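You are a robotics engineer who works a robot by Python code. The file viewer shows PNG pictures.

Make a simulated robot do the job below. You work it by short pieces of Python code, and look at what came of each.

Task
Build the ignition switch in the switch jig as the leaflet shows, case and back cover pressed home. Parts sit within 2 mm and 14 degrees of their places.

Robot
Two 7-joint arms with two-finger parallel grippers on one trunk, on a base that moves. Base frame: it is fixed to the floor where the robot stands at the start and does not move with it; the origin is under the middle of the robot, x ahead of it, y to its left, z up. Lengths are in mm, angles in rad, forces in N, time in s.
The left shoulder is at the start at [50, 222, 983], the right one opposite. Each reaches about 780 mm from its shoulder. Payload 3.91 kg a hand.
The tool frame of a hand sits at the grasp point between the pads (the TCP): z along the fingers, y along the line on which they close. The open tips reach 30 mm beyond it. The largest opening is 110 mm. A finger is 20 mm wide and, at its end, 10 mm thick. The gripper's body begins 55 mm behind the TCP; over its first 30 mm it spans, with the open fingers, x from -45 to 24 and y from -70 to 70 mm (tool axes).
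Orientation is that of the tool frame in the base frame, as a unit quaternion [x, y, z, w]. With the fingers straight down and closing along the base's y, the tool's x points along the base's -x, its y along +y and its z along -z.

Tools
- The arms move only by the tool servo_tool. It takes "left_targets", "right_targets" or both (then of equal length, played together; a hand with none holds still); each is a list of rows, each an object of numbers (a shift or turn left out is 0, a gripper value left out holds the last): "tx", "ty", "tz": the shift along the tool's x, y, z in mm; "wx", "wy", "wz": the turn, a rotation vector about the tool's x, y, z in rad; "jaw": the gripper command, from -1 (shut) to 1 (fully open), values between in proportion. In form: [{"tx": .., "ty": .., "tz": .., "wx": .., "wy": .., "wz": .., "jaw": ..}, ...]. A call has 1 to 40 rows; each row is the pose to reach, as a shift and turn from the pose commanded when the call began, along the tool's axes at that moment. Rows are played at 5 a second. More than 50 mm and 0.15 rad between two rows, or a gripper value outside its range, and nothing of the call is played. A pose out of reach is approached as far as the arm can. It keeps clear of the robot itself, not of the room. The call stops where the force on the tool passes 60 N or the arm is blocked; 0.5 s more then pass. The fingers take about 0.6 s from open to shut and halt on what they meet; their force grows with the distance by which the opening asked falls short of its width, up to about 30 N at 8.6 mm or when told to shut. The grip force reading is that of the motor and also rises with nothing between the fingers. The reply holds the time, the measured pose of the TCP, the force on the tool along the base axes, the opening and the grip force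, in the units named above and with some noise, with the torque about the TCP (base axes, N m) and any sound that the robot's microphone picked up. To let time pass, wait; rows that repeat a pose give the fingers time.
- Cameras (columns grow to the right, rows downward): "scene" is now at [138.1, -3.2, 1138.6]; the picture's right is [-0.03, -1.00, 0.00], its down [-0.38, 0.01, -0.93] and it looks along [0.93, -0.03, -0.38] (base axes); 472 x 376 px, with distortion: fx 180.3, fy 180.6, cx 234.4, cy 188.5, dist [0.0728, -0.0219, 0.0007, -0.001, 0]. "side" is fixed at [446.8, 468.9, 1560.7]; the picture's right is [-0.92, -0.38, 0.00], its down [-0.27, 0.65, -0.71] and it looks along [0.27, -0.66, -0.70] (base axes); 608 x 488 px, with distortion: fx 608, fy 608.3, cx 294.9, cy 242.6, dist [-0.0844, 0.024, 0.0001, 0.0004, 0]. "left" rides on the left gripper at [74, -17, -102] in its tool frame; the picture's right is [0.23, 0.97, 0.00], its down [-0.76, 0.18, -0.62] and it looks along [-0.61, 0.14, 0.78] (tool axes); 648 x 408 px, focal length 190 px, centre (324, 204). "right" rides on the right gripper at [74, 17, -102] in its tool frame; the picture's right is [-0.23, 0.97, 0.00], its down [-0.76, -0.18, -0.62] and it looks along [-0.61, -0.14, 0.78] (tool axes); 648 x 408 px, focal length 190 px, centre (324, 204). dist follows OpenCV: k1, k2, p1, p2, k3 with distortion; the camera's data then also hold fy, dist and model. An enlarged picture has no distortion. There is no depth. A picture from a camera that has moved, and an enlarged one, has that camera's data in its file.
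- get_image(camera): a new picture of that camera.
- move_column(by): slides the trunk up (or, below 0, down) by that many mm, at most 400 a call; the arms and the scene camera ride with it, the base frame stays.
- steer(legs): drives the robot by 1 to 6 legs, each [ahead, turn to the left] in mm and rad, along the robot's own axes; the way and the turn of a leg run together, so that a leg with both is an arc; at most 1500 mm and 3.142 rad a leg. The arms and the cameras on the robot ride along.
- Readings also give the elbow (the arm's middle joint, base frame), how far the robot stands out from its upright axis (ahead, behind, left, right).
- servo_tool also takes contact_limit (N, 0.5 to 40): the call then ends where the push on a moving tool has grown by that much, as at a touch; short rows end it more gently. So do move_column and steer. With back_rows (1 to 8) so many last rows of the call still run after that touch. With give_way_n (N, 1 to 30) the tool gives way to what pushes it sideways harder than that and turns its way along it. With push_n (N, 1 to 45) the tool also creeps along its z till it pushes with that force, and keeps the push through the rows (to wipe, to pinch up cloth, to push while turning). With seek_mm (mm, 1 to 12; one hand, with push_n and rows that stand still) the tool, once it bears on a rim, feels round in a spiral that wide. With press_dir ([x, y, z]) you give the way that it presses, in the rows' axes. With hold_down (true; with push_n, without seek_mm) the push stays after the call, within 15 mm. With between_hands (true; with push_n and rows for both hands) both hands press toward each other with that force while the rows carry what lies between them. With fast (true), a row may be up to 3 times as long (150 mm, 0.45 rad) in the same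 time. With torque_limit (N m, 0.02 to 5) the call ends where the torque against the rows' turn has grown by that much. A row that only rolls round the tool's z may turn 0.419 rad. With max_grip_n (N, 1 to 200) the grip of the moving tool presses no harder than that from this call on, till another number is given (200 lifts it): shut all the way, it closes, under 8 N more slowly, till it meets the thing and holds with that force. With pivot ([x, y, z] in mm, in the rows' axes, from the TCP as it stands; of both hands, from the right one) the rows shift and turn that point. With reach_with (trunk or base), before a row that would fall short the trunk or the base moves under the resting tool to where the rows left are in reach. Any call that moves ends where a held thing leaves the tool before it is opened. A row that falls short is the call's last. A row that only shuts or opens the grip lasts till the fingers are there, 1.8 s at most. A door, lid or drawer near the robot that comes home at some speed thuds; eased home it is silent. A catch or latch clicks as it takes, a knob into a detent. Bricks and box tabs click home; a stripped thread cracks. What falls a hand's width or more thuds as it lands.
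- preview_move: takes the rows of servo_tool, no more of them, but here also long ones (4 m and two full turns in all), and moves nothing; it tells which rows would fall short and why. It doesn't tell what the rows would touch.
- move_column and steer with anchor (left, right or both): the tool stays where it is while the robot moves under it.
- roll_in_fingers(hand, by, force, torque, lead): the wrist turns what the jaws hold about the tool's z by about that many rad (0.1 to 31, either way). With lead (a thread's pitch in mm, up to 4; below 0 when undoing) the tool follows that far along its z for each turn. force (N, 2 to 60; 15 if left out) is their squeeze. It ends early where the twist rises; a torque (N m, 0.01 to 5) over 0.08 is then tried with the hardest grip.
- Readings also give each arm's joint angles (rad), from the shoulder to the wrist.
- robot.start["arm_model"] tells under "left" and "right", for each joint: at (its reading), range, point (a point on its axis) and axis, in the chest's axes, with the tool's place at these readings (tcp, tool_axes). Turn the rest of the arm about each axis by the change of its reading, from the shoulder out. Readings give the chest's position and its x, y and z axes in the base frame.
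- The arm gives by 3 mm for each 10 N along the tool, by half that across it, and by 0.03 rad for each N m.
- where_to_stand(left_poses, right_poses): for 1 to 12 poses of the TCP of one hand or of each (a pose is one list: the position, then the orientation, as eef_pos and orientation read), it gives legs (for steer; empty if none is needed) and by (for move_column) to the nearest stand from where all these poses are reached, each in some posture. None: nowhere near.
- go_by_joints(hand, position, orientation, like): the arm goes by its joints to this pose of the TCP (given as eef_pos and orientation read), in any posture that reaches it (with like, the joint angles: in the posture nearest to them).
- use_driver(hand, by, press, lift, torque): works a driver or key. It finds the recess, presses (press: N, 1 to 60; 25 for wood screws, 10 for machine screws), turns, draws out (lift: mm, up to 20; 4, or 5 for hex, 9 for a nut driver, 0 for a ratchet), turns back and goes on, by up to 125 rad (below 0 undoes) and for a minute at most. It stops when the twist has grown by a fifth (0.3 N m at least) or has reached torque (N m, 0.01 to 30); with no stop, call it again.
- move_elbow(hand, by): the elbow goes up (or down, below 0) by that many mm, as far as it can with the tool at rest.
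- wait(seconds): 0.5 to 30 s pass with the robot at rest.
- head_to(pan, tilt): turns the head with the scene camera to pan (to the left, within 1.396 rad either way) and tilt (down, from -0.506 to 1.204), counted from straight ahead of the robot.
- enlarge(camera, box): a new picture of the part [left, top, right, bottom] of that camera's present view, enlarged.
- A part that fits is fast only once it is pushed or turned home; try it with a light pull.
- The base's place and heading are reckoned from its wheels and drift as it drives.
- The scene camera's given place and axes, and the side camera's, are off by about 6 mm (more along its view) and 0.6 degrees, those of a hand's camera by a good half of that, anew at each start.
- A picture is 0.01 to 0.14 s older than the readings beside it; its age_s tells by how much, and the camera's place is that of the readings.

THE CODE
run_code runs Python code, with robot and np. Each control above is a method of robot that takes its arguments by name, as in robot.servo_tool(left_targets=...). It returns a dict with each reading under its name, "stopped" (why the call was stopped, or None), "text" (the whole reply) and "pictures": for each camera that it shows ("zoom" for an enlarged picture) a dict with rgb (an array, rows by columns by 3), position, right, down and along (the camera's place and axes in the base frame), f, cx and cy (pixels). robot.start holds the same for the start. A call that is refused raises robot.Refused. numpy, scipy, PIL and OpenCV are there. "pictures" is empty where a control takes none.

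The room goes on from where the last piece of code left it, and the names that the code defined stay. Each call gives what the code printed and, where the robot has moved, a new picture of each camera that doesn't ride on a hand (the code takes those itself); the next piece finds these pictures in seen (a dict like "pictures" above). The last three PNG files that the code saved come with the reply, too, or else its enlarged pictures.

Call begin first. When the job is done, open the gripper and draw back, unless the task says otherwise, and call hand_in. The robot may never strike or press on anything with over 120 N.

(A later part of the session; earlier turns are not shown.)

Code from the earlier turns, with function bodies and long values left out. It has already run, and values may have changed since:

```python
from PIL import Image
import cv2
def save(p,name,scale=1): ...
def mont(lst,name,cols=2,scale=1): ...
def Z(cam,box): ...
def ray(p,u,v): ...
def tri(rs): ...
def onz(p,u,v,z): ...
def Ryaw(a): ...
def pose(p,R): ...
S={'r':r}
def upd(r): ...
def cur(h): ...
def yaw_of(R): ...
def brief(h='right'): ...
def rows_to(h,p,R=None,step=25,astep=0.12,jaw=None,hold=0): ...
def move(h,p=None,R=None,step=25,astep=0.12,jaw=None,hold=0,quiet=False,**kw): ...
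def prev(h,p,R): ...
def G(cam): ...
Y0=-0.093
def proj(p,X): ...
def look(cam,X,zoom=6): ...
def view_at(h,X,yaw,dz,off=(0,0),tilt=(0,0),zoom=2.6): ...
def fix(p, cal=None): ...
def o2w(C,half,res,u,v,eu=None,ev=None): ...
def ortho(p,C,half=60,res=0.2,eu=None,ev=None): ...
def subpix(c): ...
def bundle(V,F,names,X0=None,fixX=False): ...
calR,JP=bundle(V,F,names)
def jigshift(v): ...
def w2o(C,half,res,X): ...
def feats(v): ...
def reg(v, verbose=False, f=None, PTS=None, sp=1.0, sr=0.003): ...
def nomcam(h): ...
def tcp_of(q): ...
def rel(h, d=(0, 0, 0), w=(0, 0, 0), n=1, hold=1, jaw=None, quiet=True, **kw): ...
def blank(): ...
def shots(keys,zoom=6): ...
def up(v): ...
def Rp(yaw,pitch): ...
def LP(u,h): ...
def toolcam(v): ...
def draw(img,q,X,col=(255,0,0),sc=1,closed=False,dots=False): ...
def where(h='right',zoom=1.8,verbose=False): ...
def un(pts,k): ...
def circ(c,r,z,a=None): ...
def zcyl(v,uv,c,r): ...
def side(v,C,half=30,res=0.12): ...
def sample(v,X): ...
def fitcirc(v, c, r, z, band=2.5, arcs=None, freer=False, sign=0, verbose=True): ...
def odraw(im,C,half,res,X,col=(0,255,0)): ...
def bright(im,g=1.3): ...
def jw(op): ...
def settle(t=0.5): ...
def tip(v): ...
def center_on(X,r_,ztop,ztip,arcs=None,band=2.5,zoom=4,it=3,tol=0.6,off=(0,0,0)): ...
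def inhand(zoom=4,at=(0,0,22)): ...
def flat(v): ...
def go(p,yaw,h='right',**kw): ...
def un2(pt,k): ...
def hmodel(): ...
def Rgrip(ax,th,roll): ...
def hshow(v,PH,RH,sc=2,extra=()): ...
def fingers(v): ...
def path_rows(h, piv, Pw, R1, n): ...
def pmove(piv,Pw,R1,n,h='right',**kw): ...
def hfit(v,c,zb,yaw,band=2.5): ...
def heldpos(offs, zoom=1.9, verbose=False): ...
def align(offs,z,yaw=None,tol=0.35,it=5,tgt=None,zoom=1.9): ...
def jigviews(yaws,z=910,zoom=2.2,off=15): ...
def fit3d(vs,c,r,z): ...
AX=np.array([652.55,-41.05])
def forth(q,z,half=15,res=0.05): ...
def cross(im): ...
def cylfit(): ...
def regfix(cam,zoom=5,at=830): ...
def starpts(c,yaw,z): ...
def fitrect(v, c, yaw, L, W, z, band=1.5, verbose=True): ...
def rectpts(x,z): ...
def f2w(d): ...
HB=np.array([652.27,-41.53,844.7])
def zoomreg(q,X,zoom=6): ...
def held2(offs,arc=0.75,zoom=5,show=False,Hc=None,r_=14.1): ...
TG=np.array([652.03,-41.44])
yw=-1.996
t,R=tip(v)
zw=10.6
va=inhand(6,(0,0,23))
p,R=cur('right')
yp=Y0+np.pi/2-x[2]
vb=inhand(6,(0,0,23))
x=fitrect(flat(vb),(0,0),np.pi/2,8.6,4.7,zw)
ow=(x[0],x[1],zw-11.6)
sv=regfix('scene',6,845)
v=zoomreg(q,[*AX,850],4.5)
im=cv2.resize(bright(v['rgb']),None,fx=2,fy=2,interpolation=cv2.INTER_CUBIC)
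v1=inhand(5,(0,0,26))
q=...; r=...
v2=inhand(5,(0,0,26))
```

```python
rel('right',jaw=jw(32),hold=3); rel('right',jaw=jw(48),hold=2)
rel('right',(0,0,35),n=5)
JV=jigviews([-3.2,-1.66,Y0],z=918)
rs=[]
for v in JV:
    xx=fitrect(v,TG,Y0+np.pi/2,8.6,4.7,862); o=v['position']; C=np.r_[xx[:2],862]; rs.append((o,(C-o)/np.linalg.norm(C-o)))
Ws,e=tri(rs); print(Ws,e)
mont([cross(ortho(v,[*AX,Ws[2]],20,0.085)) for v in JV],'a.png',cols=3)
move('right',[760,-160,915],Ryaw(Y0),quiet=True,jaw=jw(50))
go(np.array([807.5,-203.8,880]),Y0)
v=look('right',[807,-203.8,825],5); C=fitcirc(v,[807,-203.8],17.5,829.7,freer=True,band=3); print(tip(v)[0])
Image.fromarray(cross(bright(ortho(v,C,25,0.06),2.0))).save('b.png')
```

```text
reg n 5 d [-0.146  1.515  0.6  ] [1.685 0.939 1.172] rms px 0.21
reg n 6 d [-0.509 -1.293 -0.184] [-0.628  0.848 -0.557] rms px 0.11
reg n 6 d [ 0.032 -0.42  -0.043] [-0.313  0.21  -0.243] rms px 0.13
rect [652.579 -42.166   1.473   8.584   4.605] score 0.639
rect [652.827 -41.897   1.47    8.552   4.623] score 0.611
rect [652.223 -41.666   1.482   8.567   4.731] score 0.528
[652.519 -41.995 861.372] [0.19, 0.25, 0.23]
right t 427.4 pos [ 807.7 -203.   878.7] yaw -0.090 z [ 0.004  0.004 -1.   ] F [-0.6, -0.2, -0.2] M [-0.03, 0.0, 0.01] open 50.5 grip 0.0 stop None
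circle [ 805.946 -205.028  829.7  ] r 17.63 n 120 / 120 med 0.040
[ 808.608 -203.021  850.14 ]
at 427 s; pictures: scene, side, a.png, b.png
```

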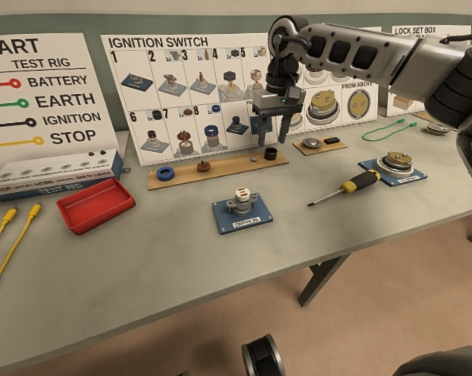

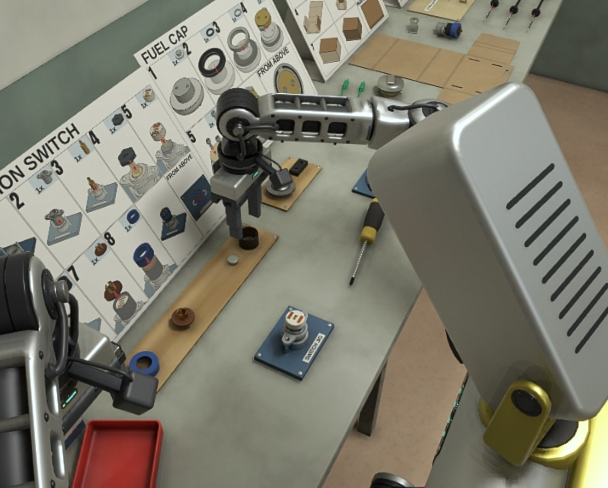

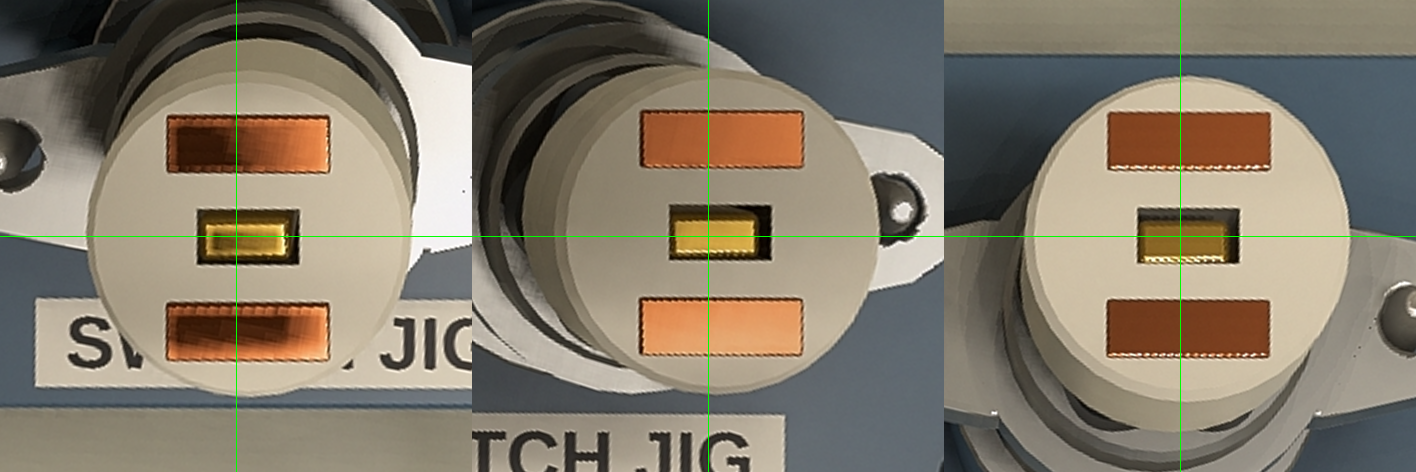

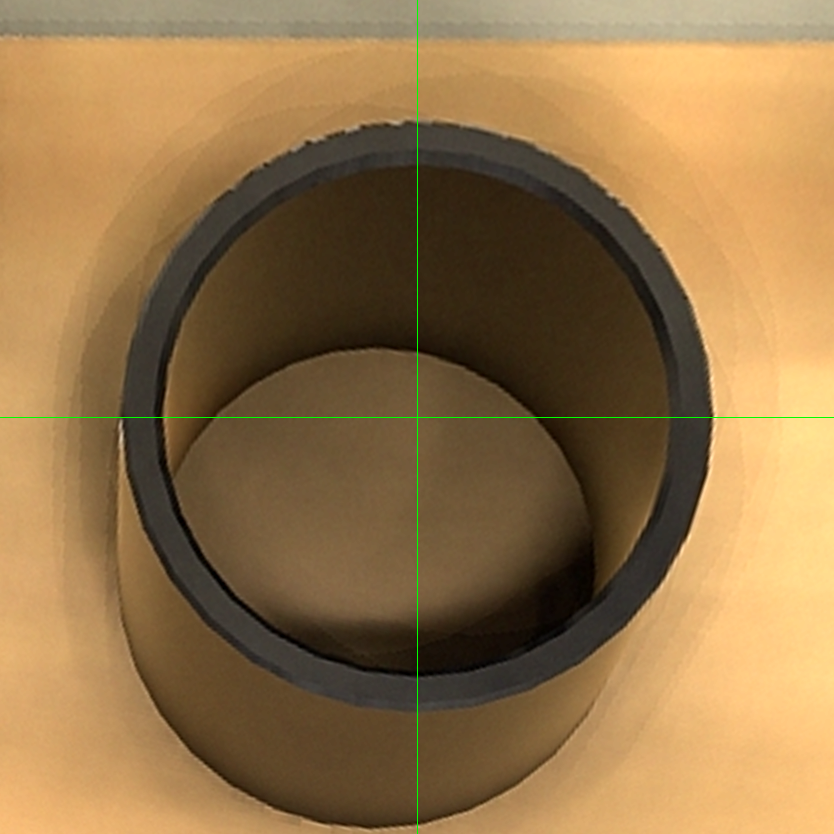

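```python
v,C=center_on(C,17.6,829.7,836,it=2,zoom=5)
v,C=center_on(C,17.6,829.7,812.5,it=3,zoom=5,tol=0.7)
zc=829.7-0.5*(tip(v)[0][2]+cur('right')[0][2]-30); print('top above tips',zc)
rel('right',jaw=jw(40),hold=1)
for f_ in (5,15):
    rel('right',jaw=-1,hold=3,max_grip_n=f_); settle(); print(f_,S['r']['right_opening'],S['r']['right_gripper_force'],S['r']['right_wrist_force'])
arcs=[(-0.9,0.9),(np.pi-0.9,np.pi+0.9)]
va=inhand(5,(0,0,20)); Ca=fitcirc(flat(va),(0,0),15.3,zc,freer=True,band=1.5)
rel('right',(0,0,3),n=3); settle(2); brief()
vb=inhand(5,(0,0,20)); Cb=fitcirc(flat(vb),(0,0),15.3,zc,freer=True,band=1.5)
im=cv2.resize(bright(vb['rgb'],2),None,fx=2,fy=2,interpolation=cv2.INTER_CUBIC); q=flat(vb)
draw(im,q,circ(Cb,15.1,zc-0.7),(0,255,0),2);draw(im,q,circ(Cb,17.65,zc-0.5),(0,255,0),2);draw(im,q,circ(Cb,17.65,zc-23.2),(255,0,0),2);draw(im,q,circ(Cb,15.1,zc-23),(255,0,0),2)
Image.fromarray(im).save('a.png')
```

```text
circle [ 805.946 -205.028  829.7  ] r 17.60 n 120 / 120 med 0.050
  tip [ 808.608 -203.021  850.14 ] d [ -2.662  -2.006 -14.14 ] tilt [5.766 3.322] yaw -0.091
circle [ 807.252 -202.967  829.7  ] r 17.50 n 120 / 120 med 0.054
  tip [ 807.823 -202.723  836.132] d [-0.571 -0.244 -0.132] tilt [5.704 3.519] yaw -0.090
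circle [ 807.252 -202.967  829.7  ] r 17.60 n 120 / 120 med 0.050
  tip [ 807.823 -202.723  836.132] d [ -0.571  -0.244 -23.632] tilt [5.704 3.519] yaw -0.090
circle [ 807.014 -204.743  829.7  ] r 17.57 n 120 / 120 med 0.054
  tip [ 806.672 -204.768  813.191] d [ 0.342  0.025 -0.691] tilt [4.758 2.267] yaw -0.091
top above tips 16.90428706029752
5 35.0 4.0 [-0.4, -0.1, -0.5]
15 34.9 13.8 [-0.6, 0.5, 0.3]
circle [-0.199  0.268 16.904] r 15.18 n 120 / 120 med 0.073
right t 438.1 pos [ 805.6 -204.2  844.3] yaw -0.090 z [ 0.     0.006 -1.   ] F [0.4, -0.5, 0.2] M [0.01, 0.0, -0.01] open 34.9 grip 14.0 stop None
circle [-0.191  0.287 16.904] r 15.18 n 120 / 120 med 0.087
at 438 s; pictures: scene, side, a.png
```

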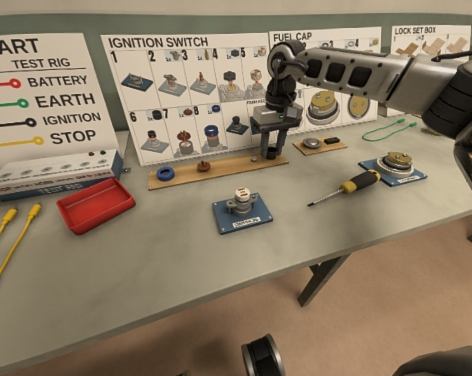

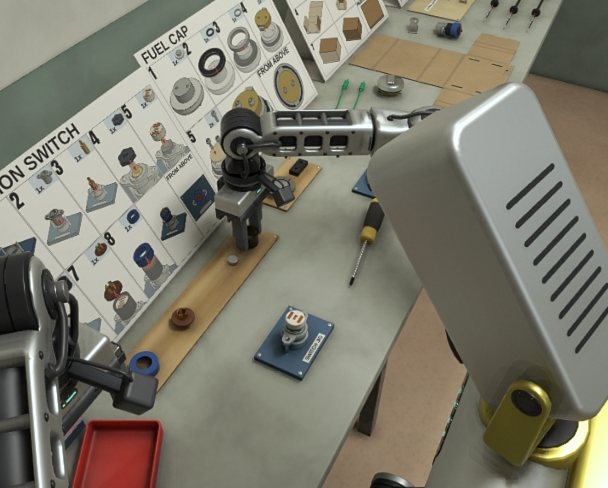

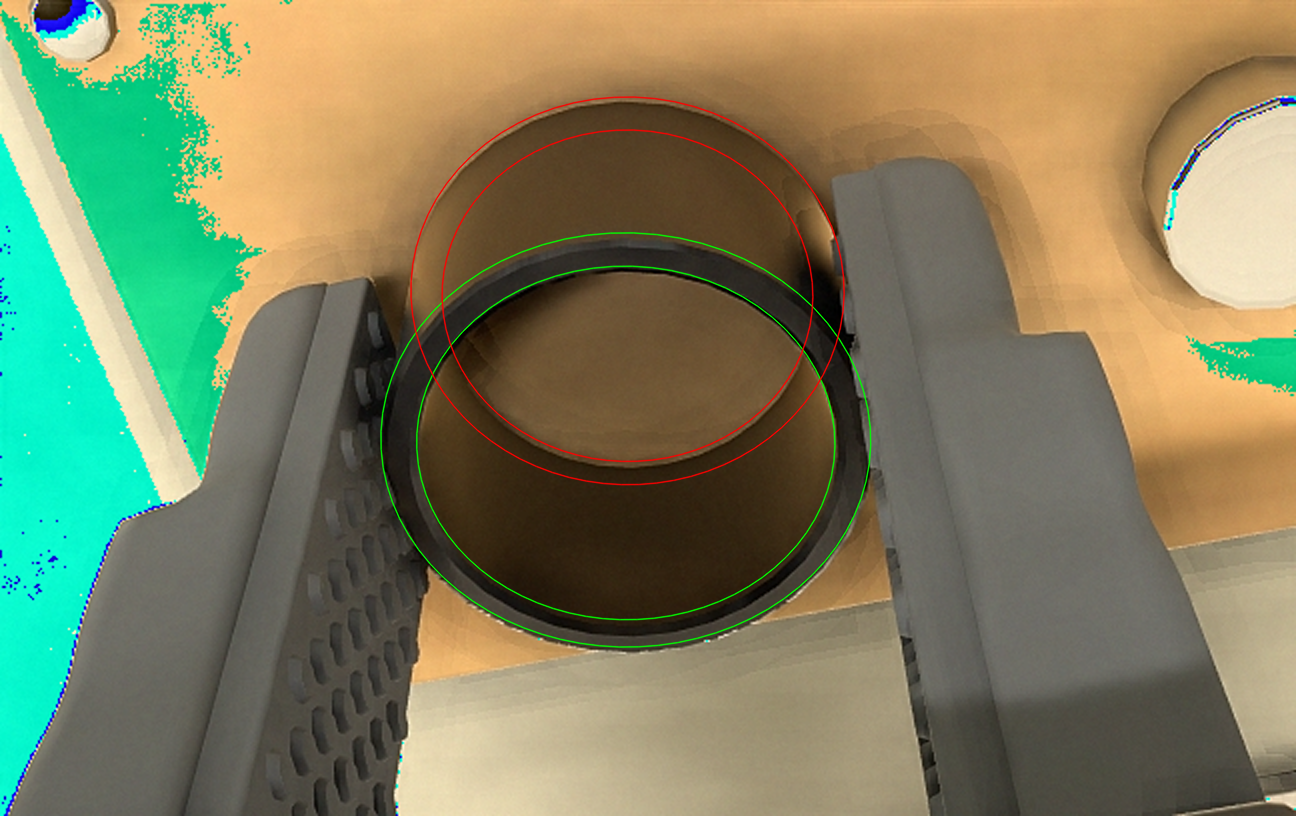

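```python
def bright(im,g=1.3): return np.clip(im.astype(float)*g,0,255).astype(np.uint8)
ok_=(0.25,0.28,zc-23.5)
pmove([0,0,30],[760,-190,820],Ryaw(Y0),7)
pmove([0,0,30],[730,-60,822],Ryaw(Y0),12)
pmove([0,0,30],[715,-47,876],Ryaw(Y0),7)
CT_=np.array([652.4,-41.7])
pmove([0,0,30],[*CT_,876],Ryaw(Y0),9); settle()
X,R,q=align(ok_,865,Y0,tgt=CT_,tol=0.35,it=6)
v0=inhand(4.5,(0,0,26))
r=rel('right',(0,0,-17),n=17,hold=0,contact_limit=2.5,quiet=False); settle(); brief()
X,R,q=heldpos(ok_); v1=inhand(4.5,(0,0,26))
mont([bright(v0['rgb']),bright(v1['rgb']),look('scene',[*AX,845])],'a.png')
```

```text
right t 439.9 pos [ 758.9 -191.3  851.2] yaw -0.090 z [-0.    -0.002 -1.   ] F [-0.2, -0.7, -0.2] M [0.03, 0.0, 0.03] open 34.9 grip 14.2 stop None
    ["right joints allow a turn about the tool's z of: [5.411, -0.524]"]
right t 442.7 pos [731.7 -59.2 851.8] yaw -0.102 z [-0.002 -0.006 -1.   ] F [0.4, 0.2, 0.3] M [0.02, -0.01, 0.02] open 34.9 grip 13.7 stop None
    ["right joints allow a turn about the tool's z of: [5.411, -0.873]"]
right t 444.5 pos [713.6 -46.5 905.5] yaw -0.092 z [ 0.004  0.002 -1.   ] F [0.1, 0.4, 0.3] M [0.01, 0.0, 0.01] open 34.9 grip 13.8 stop None
    ["right joints allow a turn about the tool's z of: [5.411, -1.047]"]
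right t 446.6 pos [653.3 -43.6 905.5] yaw -0.092 z [-0.002  0.006 -1.   ] F [0.6, 0.4, -0.1] M [-0.01, -0.02, 0.0] open 34.9 grip 14.4 stop None
    ["right joints allow a turn about the tool's z of: [5.236, -1.222]"]
held [655.007 -42.042 869.57 ] err [ 2.457 -0.992] tilt [-3.596  6.348] yaw -0.0916 n 4
held [652.704 -42.137 865.583] err [ 0.154 -1.087] tilt [-0.994  6.361] yaw -0.0910 n 4
held [652.377 -40.86  865.399] err [-0.173  0.19 ] tilt [-4.11   6.999] yaw -0.0912 n 4
held [652.811 -42.143 865.64 ] err [ 0.261 -1.093] tilt [-2.447  4.97 ] yaw -0.0916 n 4
held [651.866 -41.803 865.393] err [-0.684 -0.753] tilt [-1.849  6.612] yaw -0.0915 n 4
held [652.676 -41.661 865.532] err [ 0.126 -0.611] tilt [-1.027  7.752] yaw -0.0911 n 4
right t 456.2 pos [651.3 -42.7 884.2] yaw -0.090 z [-0.004  0.006 -1.   ] F [0.5, -0.8, -0.1] M [0.0, -0.01, -0.01] open 34.9 grip 14.0 stop None
    ["right joints allow a turn about the tool's z of: [5.236, -1.222]"]
right t 456.7 pos [651.3 -42.7 884.3] yaw -0.090 z [-0.004  0.006 -1.   ] F [-0.1, 0.1, -0.1] M [0.02, 0.0, 0.01] open 34.9 grip 14.3 stop None
held [652.722 -41.368 847.968] err [ 0.172 -0.318] tilt [-1.523  4.854] yaw -0.0914 n 4
at 457 s; pictures: scene, side, a.png
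```

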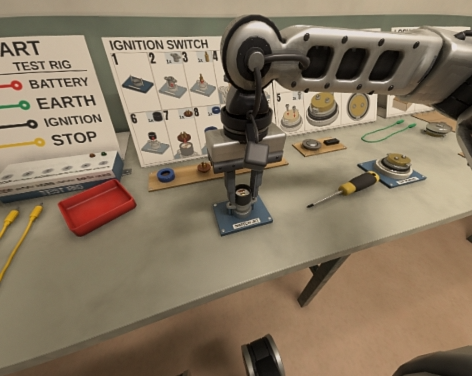

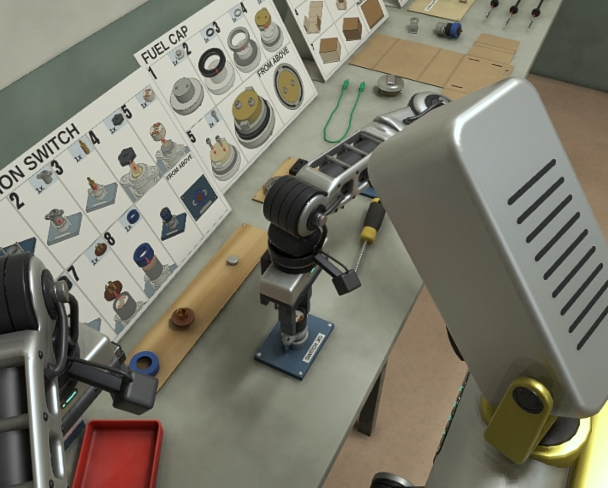

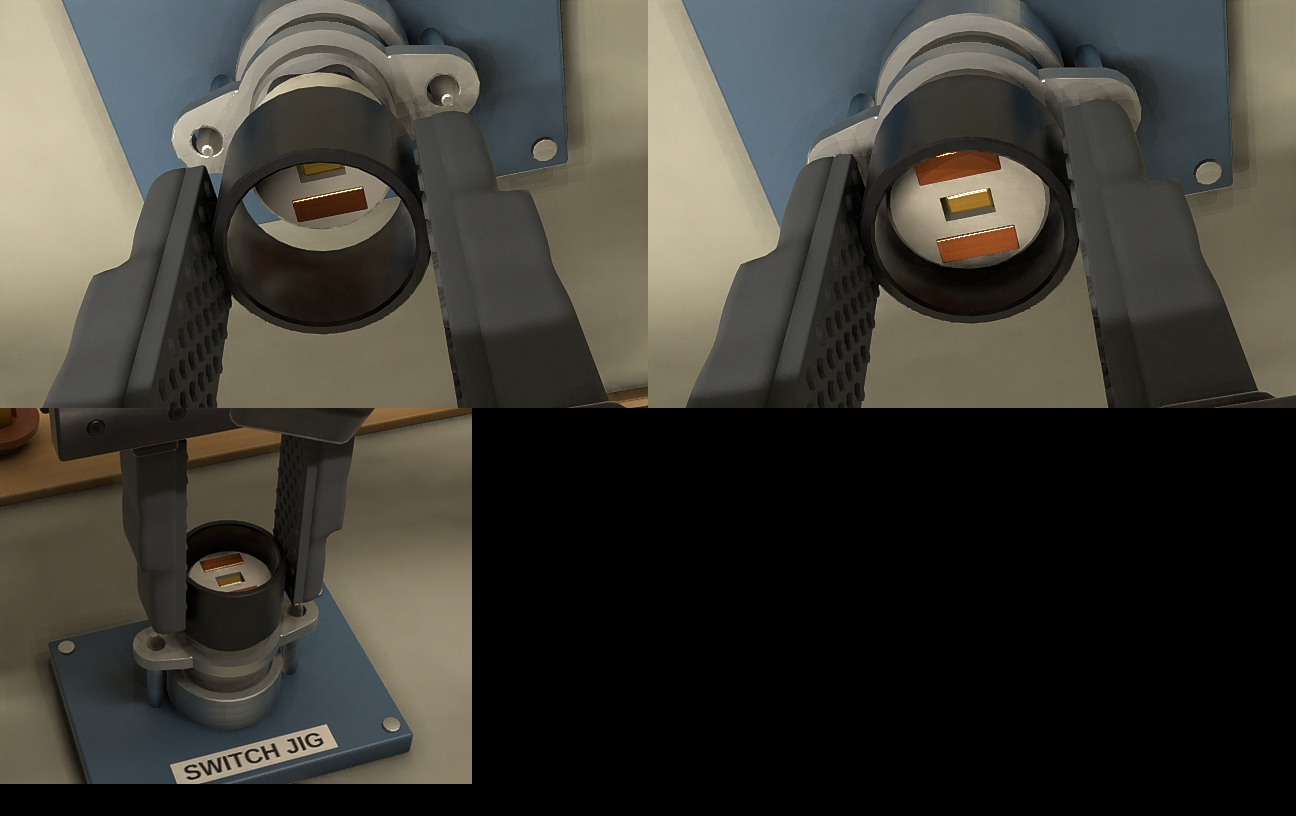

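```python
r=rel('right',(-0.3,0,-10),n=16,hold=0,contact_limit=4,quiet=False); settle(); brief()
X,R,q=heldpos(ok_); v1=inhand(4.5,(0,0,26)); Cb=fitcirc(flat(v1),(0,0),15.3,zc,freer=True,band=1.5)
mont([bright(v1['rgb']),bright(look('scene',[*AX,845])['rgb'])],'a.png',scale=1.2)
```

```text
right t 459.1 pos [651.3 -42.1 880.5] yaw -0.092 z [-0.004  0.006 -1.   ] F [0.3, 0.4, -0.5] M [0.01, 0.07, -0.01] open 34.9 grip 13.2 stop stopped in row 9 (right hand): the force on the tool changed by as much as was asked; the commanded pose now lies on the row's line, as far along as the tool got
    ["right joints allow a turn about the tool's z of: [5.236, -1.222]", "stopped in row 9 (right hand): the force on the tool changed by as much as was asked; the commanded pose now lies on the row's line, as far along as the tool got"]
right t 459.6 pos [651.4 -42.  880.6] yaw -0.090 z [-0.004  0.006 -1.   ] F [-0.1, 0.5, 0.9] M [-0.01, 0.02, -0.01] open 34.9 grip 13.8 stop None
held [652.248 -41.51  844.891] err [-0.302 -0.46 ] tilt [-2.54   7.315] yaw -0.0908 n 4
circle [ 0.322  0.573 16.904] r 15.45 n 120 / 120 med 0.096
at 460 s; pictures: scene, side, a.png
```

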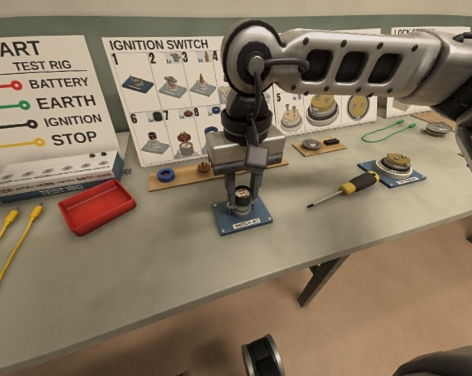

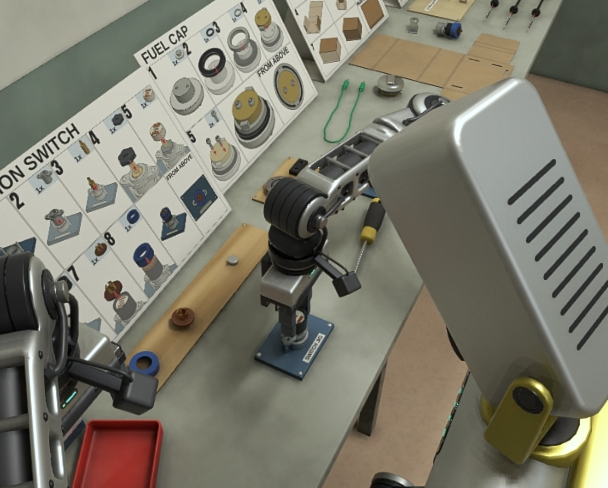

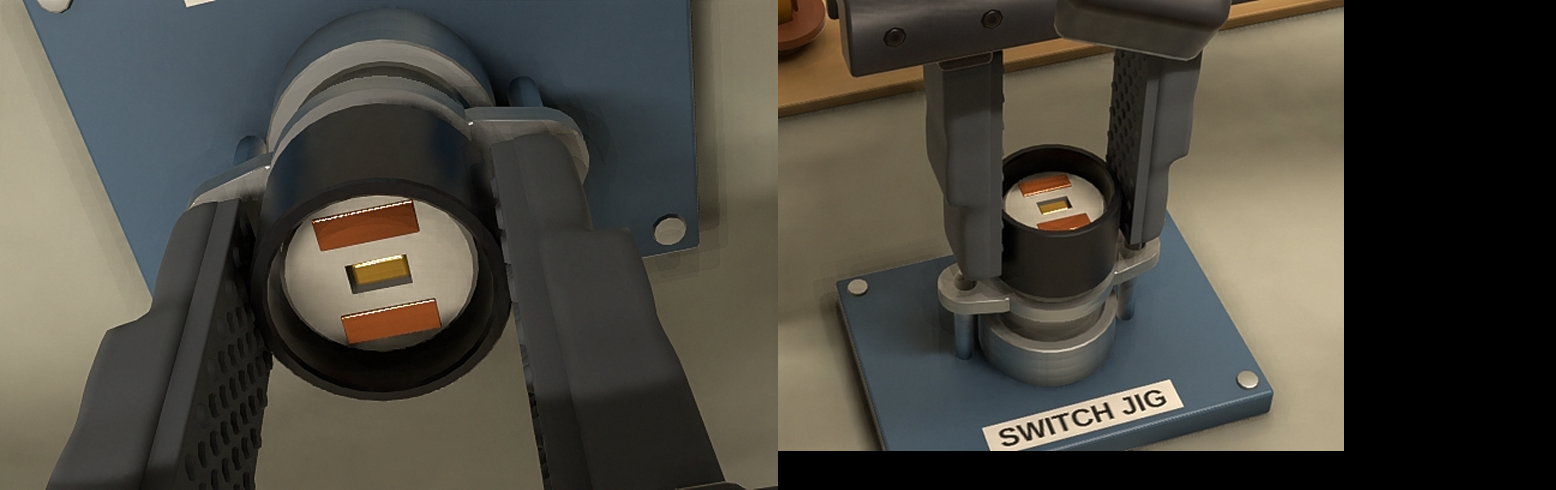

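```python
rel('right',jaw=-1,hold=2,max_grip_n=24); brief()
r=upd(robot.servo_tool(right_targets=[{'tz':0}]*5,push_n=18,seek_mm=1.5)); brief(); settle(); brief()
X,R,q=heldpos(ok_); v1=inhand(4.5,(0,0,26)); Cb=fitcirc(flat(v1),(0,0),15.3,zc,freer=True,band=1.5)
mont([bright(v1['rgb']),bright(look('scene',[*AX,845])['rgb'])],'a.png',scale=1.2)
```

```text
right t 460.2 pos [651.4 -41.9 880.7] yaw -0.090 z [-0.004  0.    -1.   ] F [-0.2, 0.0, 0.2] M [0.01, -0.03, -0.02] open 34.3 grip 23.0 stop None
    ["right joints allow a turn about the tool's z of: [5.236, -1.222]"]
right t 462.0 pos [651.2 -42.8 878.5] yaw -0.092 z [ 0.002  0.006 -1.   ] F [-0.8, 1.3, 1.1] M [0.05, 0.04, 0.04] open 34.3 grip 24.2 stop stopped in row 5 (right hand): it sank and bears again, or is held from two sides; the commanded pose is now the measured one
    ["right joints allow a turn about the tool's z of: [5.236, -1.222]", 'the right tool went since the first touch: [0.1, -0.1, 0.2]', 'heard: snap', 'stopped in row 5 (right hand): it sank and bears again, or is held from two sides; the commanded pose is now the measured one']
right t 462.5 pos [651.2 -42.8 878.5] yaw -0.092 z [ 0.002  0.006 -1.   ] F [-1.6, 1.0, -0.2] M [0.05, 0.06, 0.02] open 34.3 grip 23.1 stop None
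held [652.677 -41.192 841.163] err [ 0.127 -0.142] tilt [-0.115  6.618] yaw -0.0904 n 4
circle [ 0.566  0.4   16.904] r 15.39 n 120 / 120 med 0.108
at 462 s; pictures: scene, side, a.png
```

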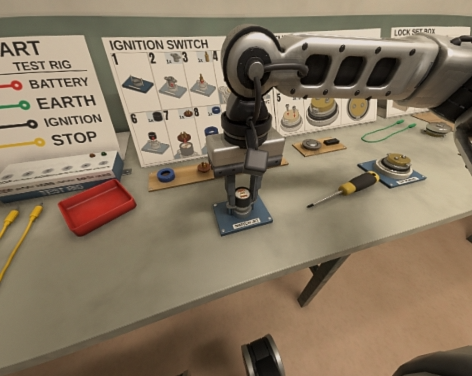

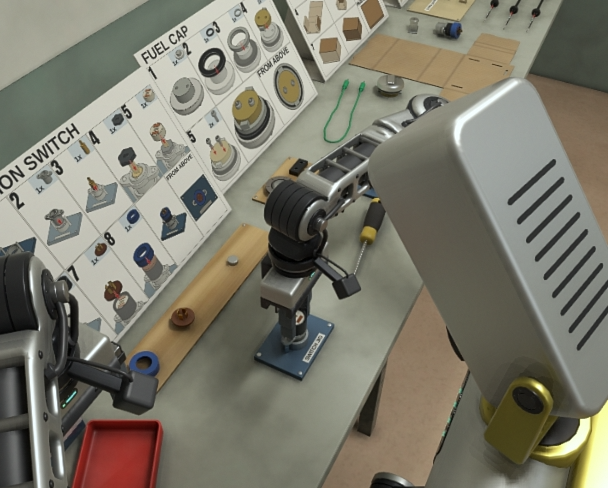

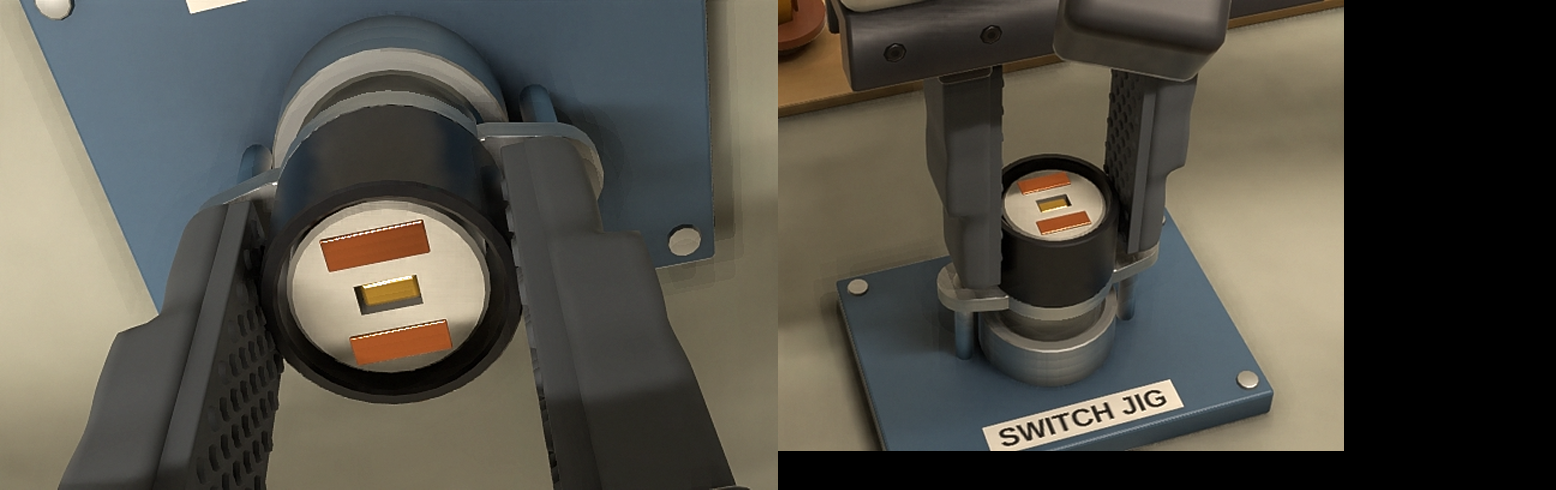

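```python
s0_=look('scene',[*AX,845])
rel('right',(0,0,3),n=5,contact_limit=6,quiet=False); settle(); X,R,q=heldpos(ok_)
s1_=look('scene',[*AX,845]); v1=inhand(4.5,(0,0,26))
r=upd(robot.servo_tool(right_targets=[{'tz':0}]*8,push_n=22)); brief(); X,R,q=heldpos(ok_)
s2_=look('scene',[*AX,845]); v2=inhand(4.5,(0,0,26)); Cb=fitcirc(flat(v2),(0,0),15.3,zc,freer=True,band=1.5)
mont([cv2.resize(bright(s['rgb'][110:350,120:350],1.5),None,fx=2.2,fy=2.2,interpolation=cv2.INTER_CUBIC) for s in(s0_,s1_,s2_)],'a.png',cols=3)
```

```text
right t 463.9 pos [651.7 -43.1 880.4] yaw -0.090 z [ 0.     0.004 -1.   ] F [-0.4, 0.6, -1.9] M [0.04, 0.02, -0.02] open 34.3 grip 23.4 stop None
    ["right joints allow a turn about the tool's z of: [5.236, -1.222]"]
held [652.613 -41.274 842.959] err [ 0.063 -0.224] tilt [1.171 6.466] yaw -0.0906 n 4
right t 466.2 pos [651.1 -42.4 877.4] yaw -0.092 z [ 0.004  0.006 -1.   ] F [-2.2, -2.9, 22.6] M [-0.12, 0.19, 0.03] open 34.3 grip 23.2 stop None
    ["right joints allow a turn about the tool's z of: [4.887, -1.222]"]
held [652.552 -41.034 840.938] err [0.002 0.016] tilt [6.309 3.724] yaw -0.0925 n 4
circle [ 0.594  0.309 16.904] r 15.38 n 120 / 120 med 0.113
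at 466 s; pictures: scene, side, a.png
```

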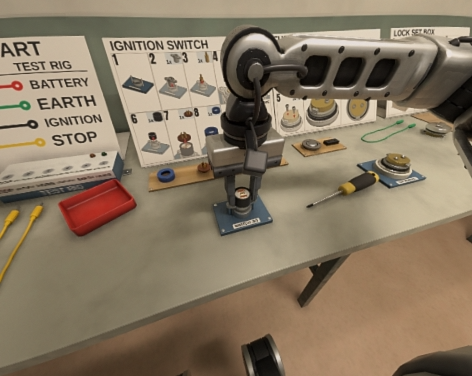

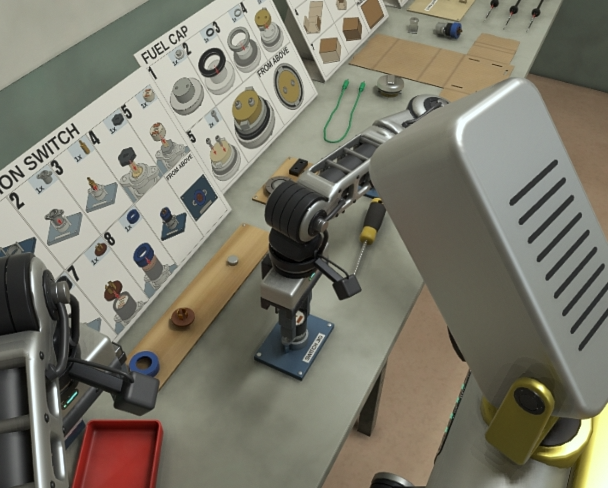

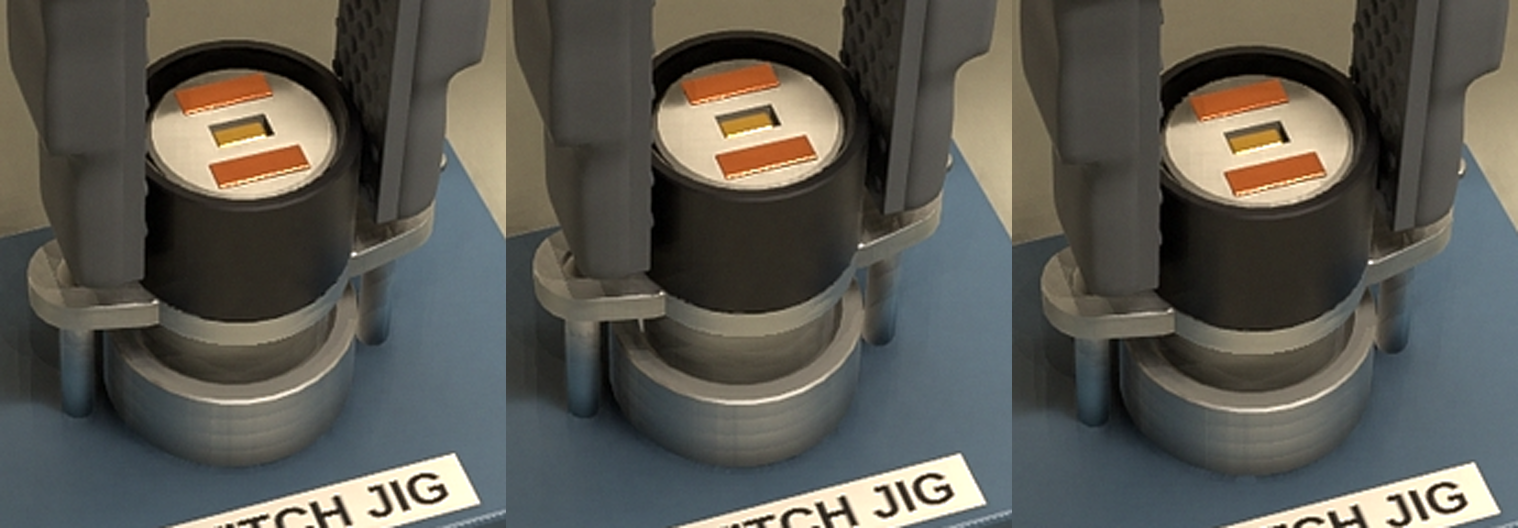

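```python
def unload(thr=2.5,h='right'):
    for i in range(12):
        settle(); fz=S['r'][h+'_wrist_force'][2]; print('  fz',fz,cur(h)[0])
        if fz<thr: break
        rel(h,(0,0,max(0.6,min(3,fz*0.15))))
unload()
rel('right',jaw=jw(40),hold=3); rel('right',jaw=jw(55),hold=2); brief()
rel('right',(0,0,40),n=5)
JV=jigviews([-3.2,-1.66,Y0],z=920)
Ks=fit3d(JV,AX,17.4,864)
mont([cross(bright(ortho(v,[*AX,864],22,0.09),1.5)) for v in JV],'a.png',cols=3)
```

```text
fz 22.0 [651.1 -42.4 877.4]
  fz 15.0 [651.2 -42.4 877.4]
  fz 11.0 [651.2 -42.3 877.4]
  fz 8.7 [651.2 -42.3 877.4]
  fz 3.2 [651.2 -42.5 877.5]
  fz 3.3 [651.2 -42.6 877.5]
  fz 3.8 [651.1 -42.9 877.5]
  fz -0.5 [651.1 -42.7 877.5]
right t 475.9 pos [651.2 -42.7 877.6] yaw -0.090 z [ 0.     0.006 -1.   ] F [0.0, 0.7, 0.4] M [0.01, -0.02, 0.02] open 54.6 grip 0.0 stop None
    ["right joints allow a turn about the tool's z of: [5.236, -1.222]"]
reg n 4 d [-0.453  0.366  0.683] [0.176 1.333 0.375] rms px 0.25
reg n 5 d [0.113 0.957 0.224] [ 2.272 -0.27  -1.444] rms px 0.20
reg n 6 d [ 1.259 -0.144 -0.756] [ 0.387 -1.019  0.115] rms px 0.08
circle [652.918 -41.815 864.   ] r 17.56 n 120 / 120 med 0.050
circle [653.153 -41.831 864.   ] r 17.53 n 120 / 120 med 0.082
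circle [652.788 -41.408 864.   ] r 17.66 n 120 / 120 med 0.042
3d [652.955 -41.711 863.792] [0.13, 0.25, 0.28]
at 490 s; pictures: scene, side, a.png
```

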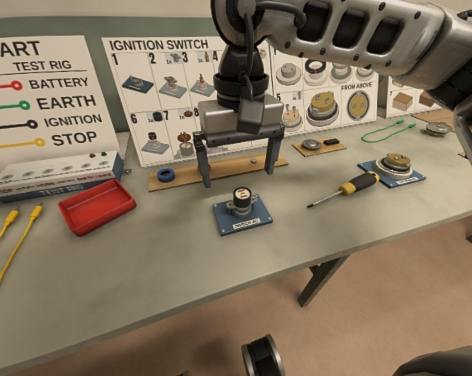

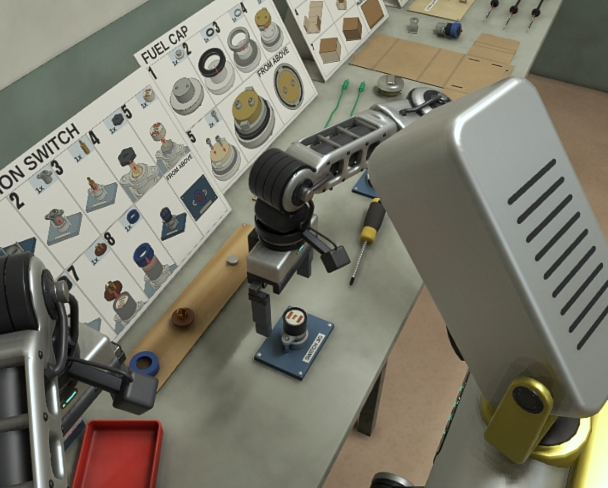

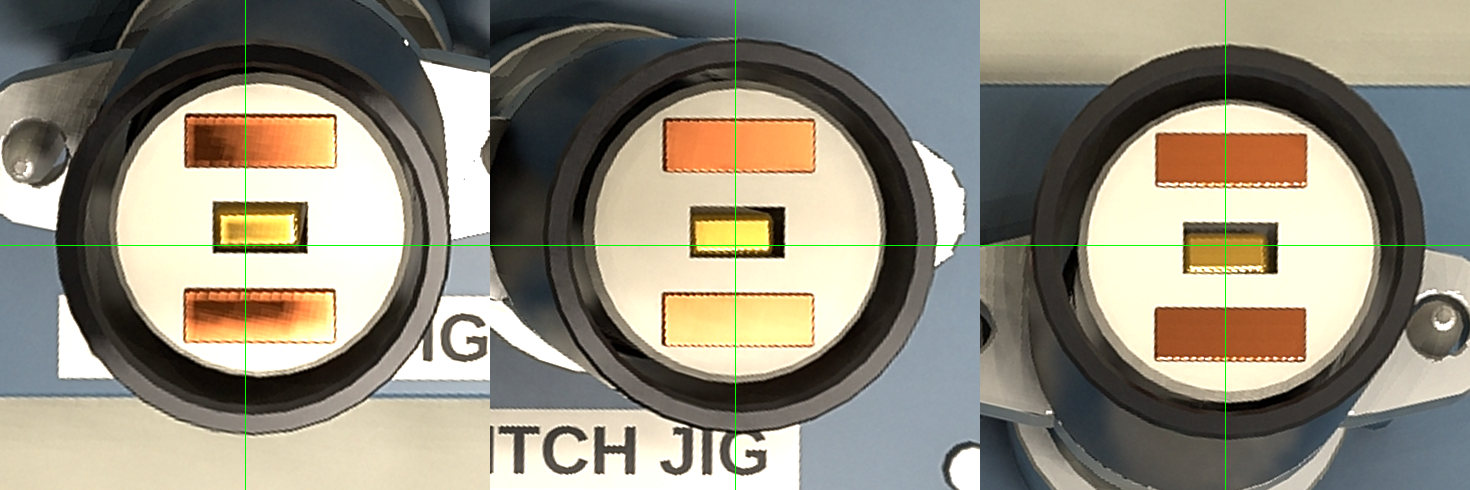

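```python
KC=np.array([652.9,-41.6])
yb=Y0+np.radians(13)
move('right',[760,-15,925],Ryaw(yb),quiet=True,jaw=jw(30))
go(np.array([825.6,-10,875]),yb)
v=inhand(5,(0,0,52)); t,R=tip(v); q=flat(v); print(t)
C=fitcirc(q,(0,0),17.5,818.8-t[2],freer=True,band=3)
mont([cross(bright(forth(q,z-t[2],22,0.06),1.5)) for z in(819,831)],'a.png')
```

```text
right t 494.8 pos [824.8 -11.5 875.8] yaw 0.134 z [ 0.002  0.    -1.   ] F [1.0, -0.1, 0.7] M [0.0, 0.01, 0.02] open 30.6 grip 0.2 stop None
[825.569 -10.74  846.087]
circle [  0.057   0.984 -27.287] r 17.61 n 117 / 120 med 0.057
at 495 s; pictures: scene, side, a.png
```

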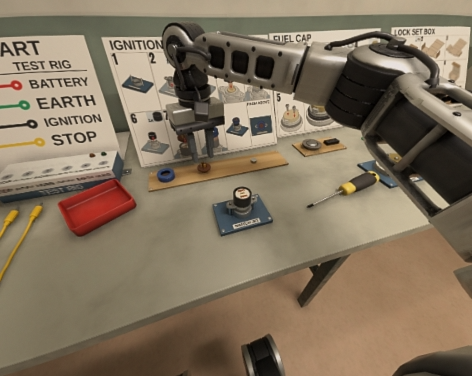

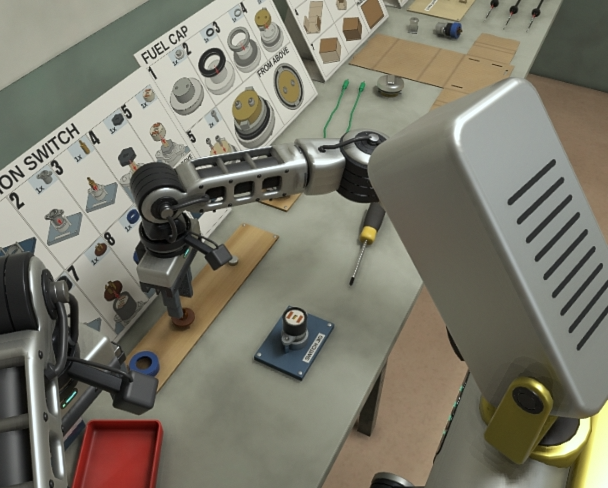

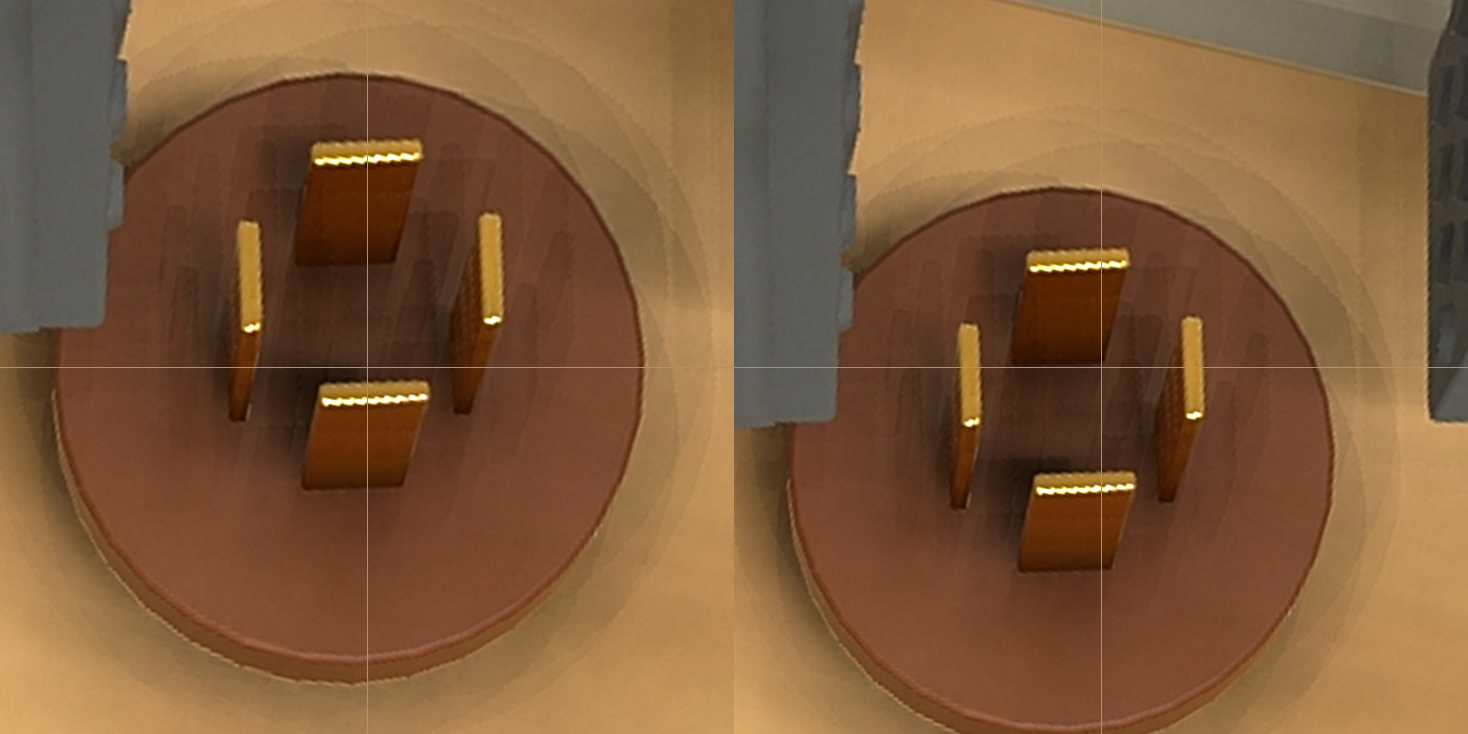

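```python
rel('right',f2w([C[0],C[1],0])*[1,1,0]+[0,0,825-t[2]],w=(0,0,0.035),n=8,contact_limit=3,jaw=jw(24)); settle()
arcs=[(-0.6,0.7),(np.pi-0.9,np.pi+0.9)]
v=inhand(5,(0,0,34)); t,R=tip(v); q=flat(v); print(t,cur('right')[0]); zt=818.8-0.5*(t[2]+cur('right')[0][2]-30)
C=fitcirc(q,(0,0),17.6,zt,band=2,arcs=arcs)
rel('right',f2w([C[0],C[1],0])*[1,1,0]+[0,0,zt+2.2],n=4,contact_limit=2); settle()
v=inhand(5,(0,0,32)); t,R=tip(v); q=flat(v); print(t,cur('right')[0]); zt=818.8-0.5*(t[2]+cur('right')[0][2]-30)
C=fitcirc(q,(0,0),17.6,zt,band=2,arcs=arcs)
rel('right',jaw=jw(18),hold=1,max_grip_n=5)
for f_ in (5,9):
    rel('right',jaw=-1,hold=3,max_grip_n=f_); settle(); print(f_,S['r']['right_opening'],S['r']['right_gripper_force'],S['r']['right_wrist_force'])
    if S['r']['right_opening']<12: break
va=inhand(5,(0,0,32)); C=fitcirc(flat(va),(0,0),17.6,zt,band=2,arcs=arcs)
p,R=cur('right')
mont([bright(v['rgb']),bright(va['rgb']),look('scene',p-[0,0,30]),look('side',p-[0,0,30])],'a.png')
```

```text
[826.401  -8.662 824.864] [825.6  -9.4 855.6]
circle [-0.303  0.064 -6.432] r 17.66 n 79 / 79 med 0.041
[825.876 -10.36  821.864] [825.6 -11.  850.5]
circle [-0.586  0.158 -2.382] r 17.60 n 79 / 79 med 0.042
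5 14.5 4.4 [-0.3, -0.4, 0.4]
9 14.1 8.5 [0.5, -0.5, -0.3]
circle [-0.568  0.17  -2.382] r 17.60 n 76 / 79 med 0.060
at 504 s; pictures: scene, side, a.png
```

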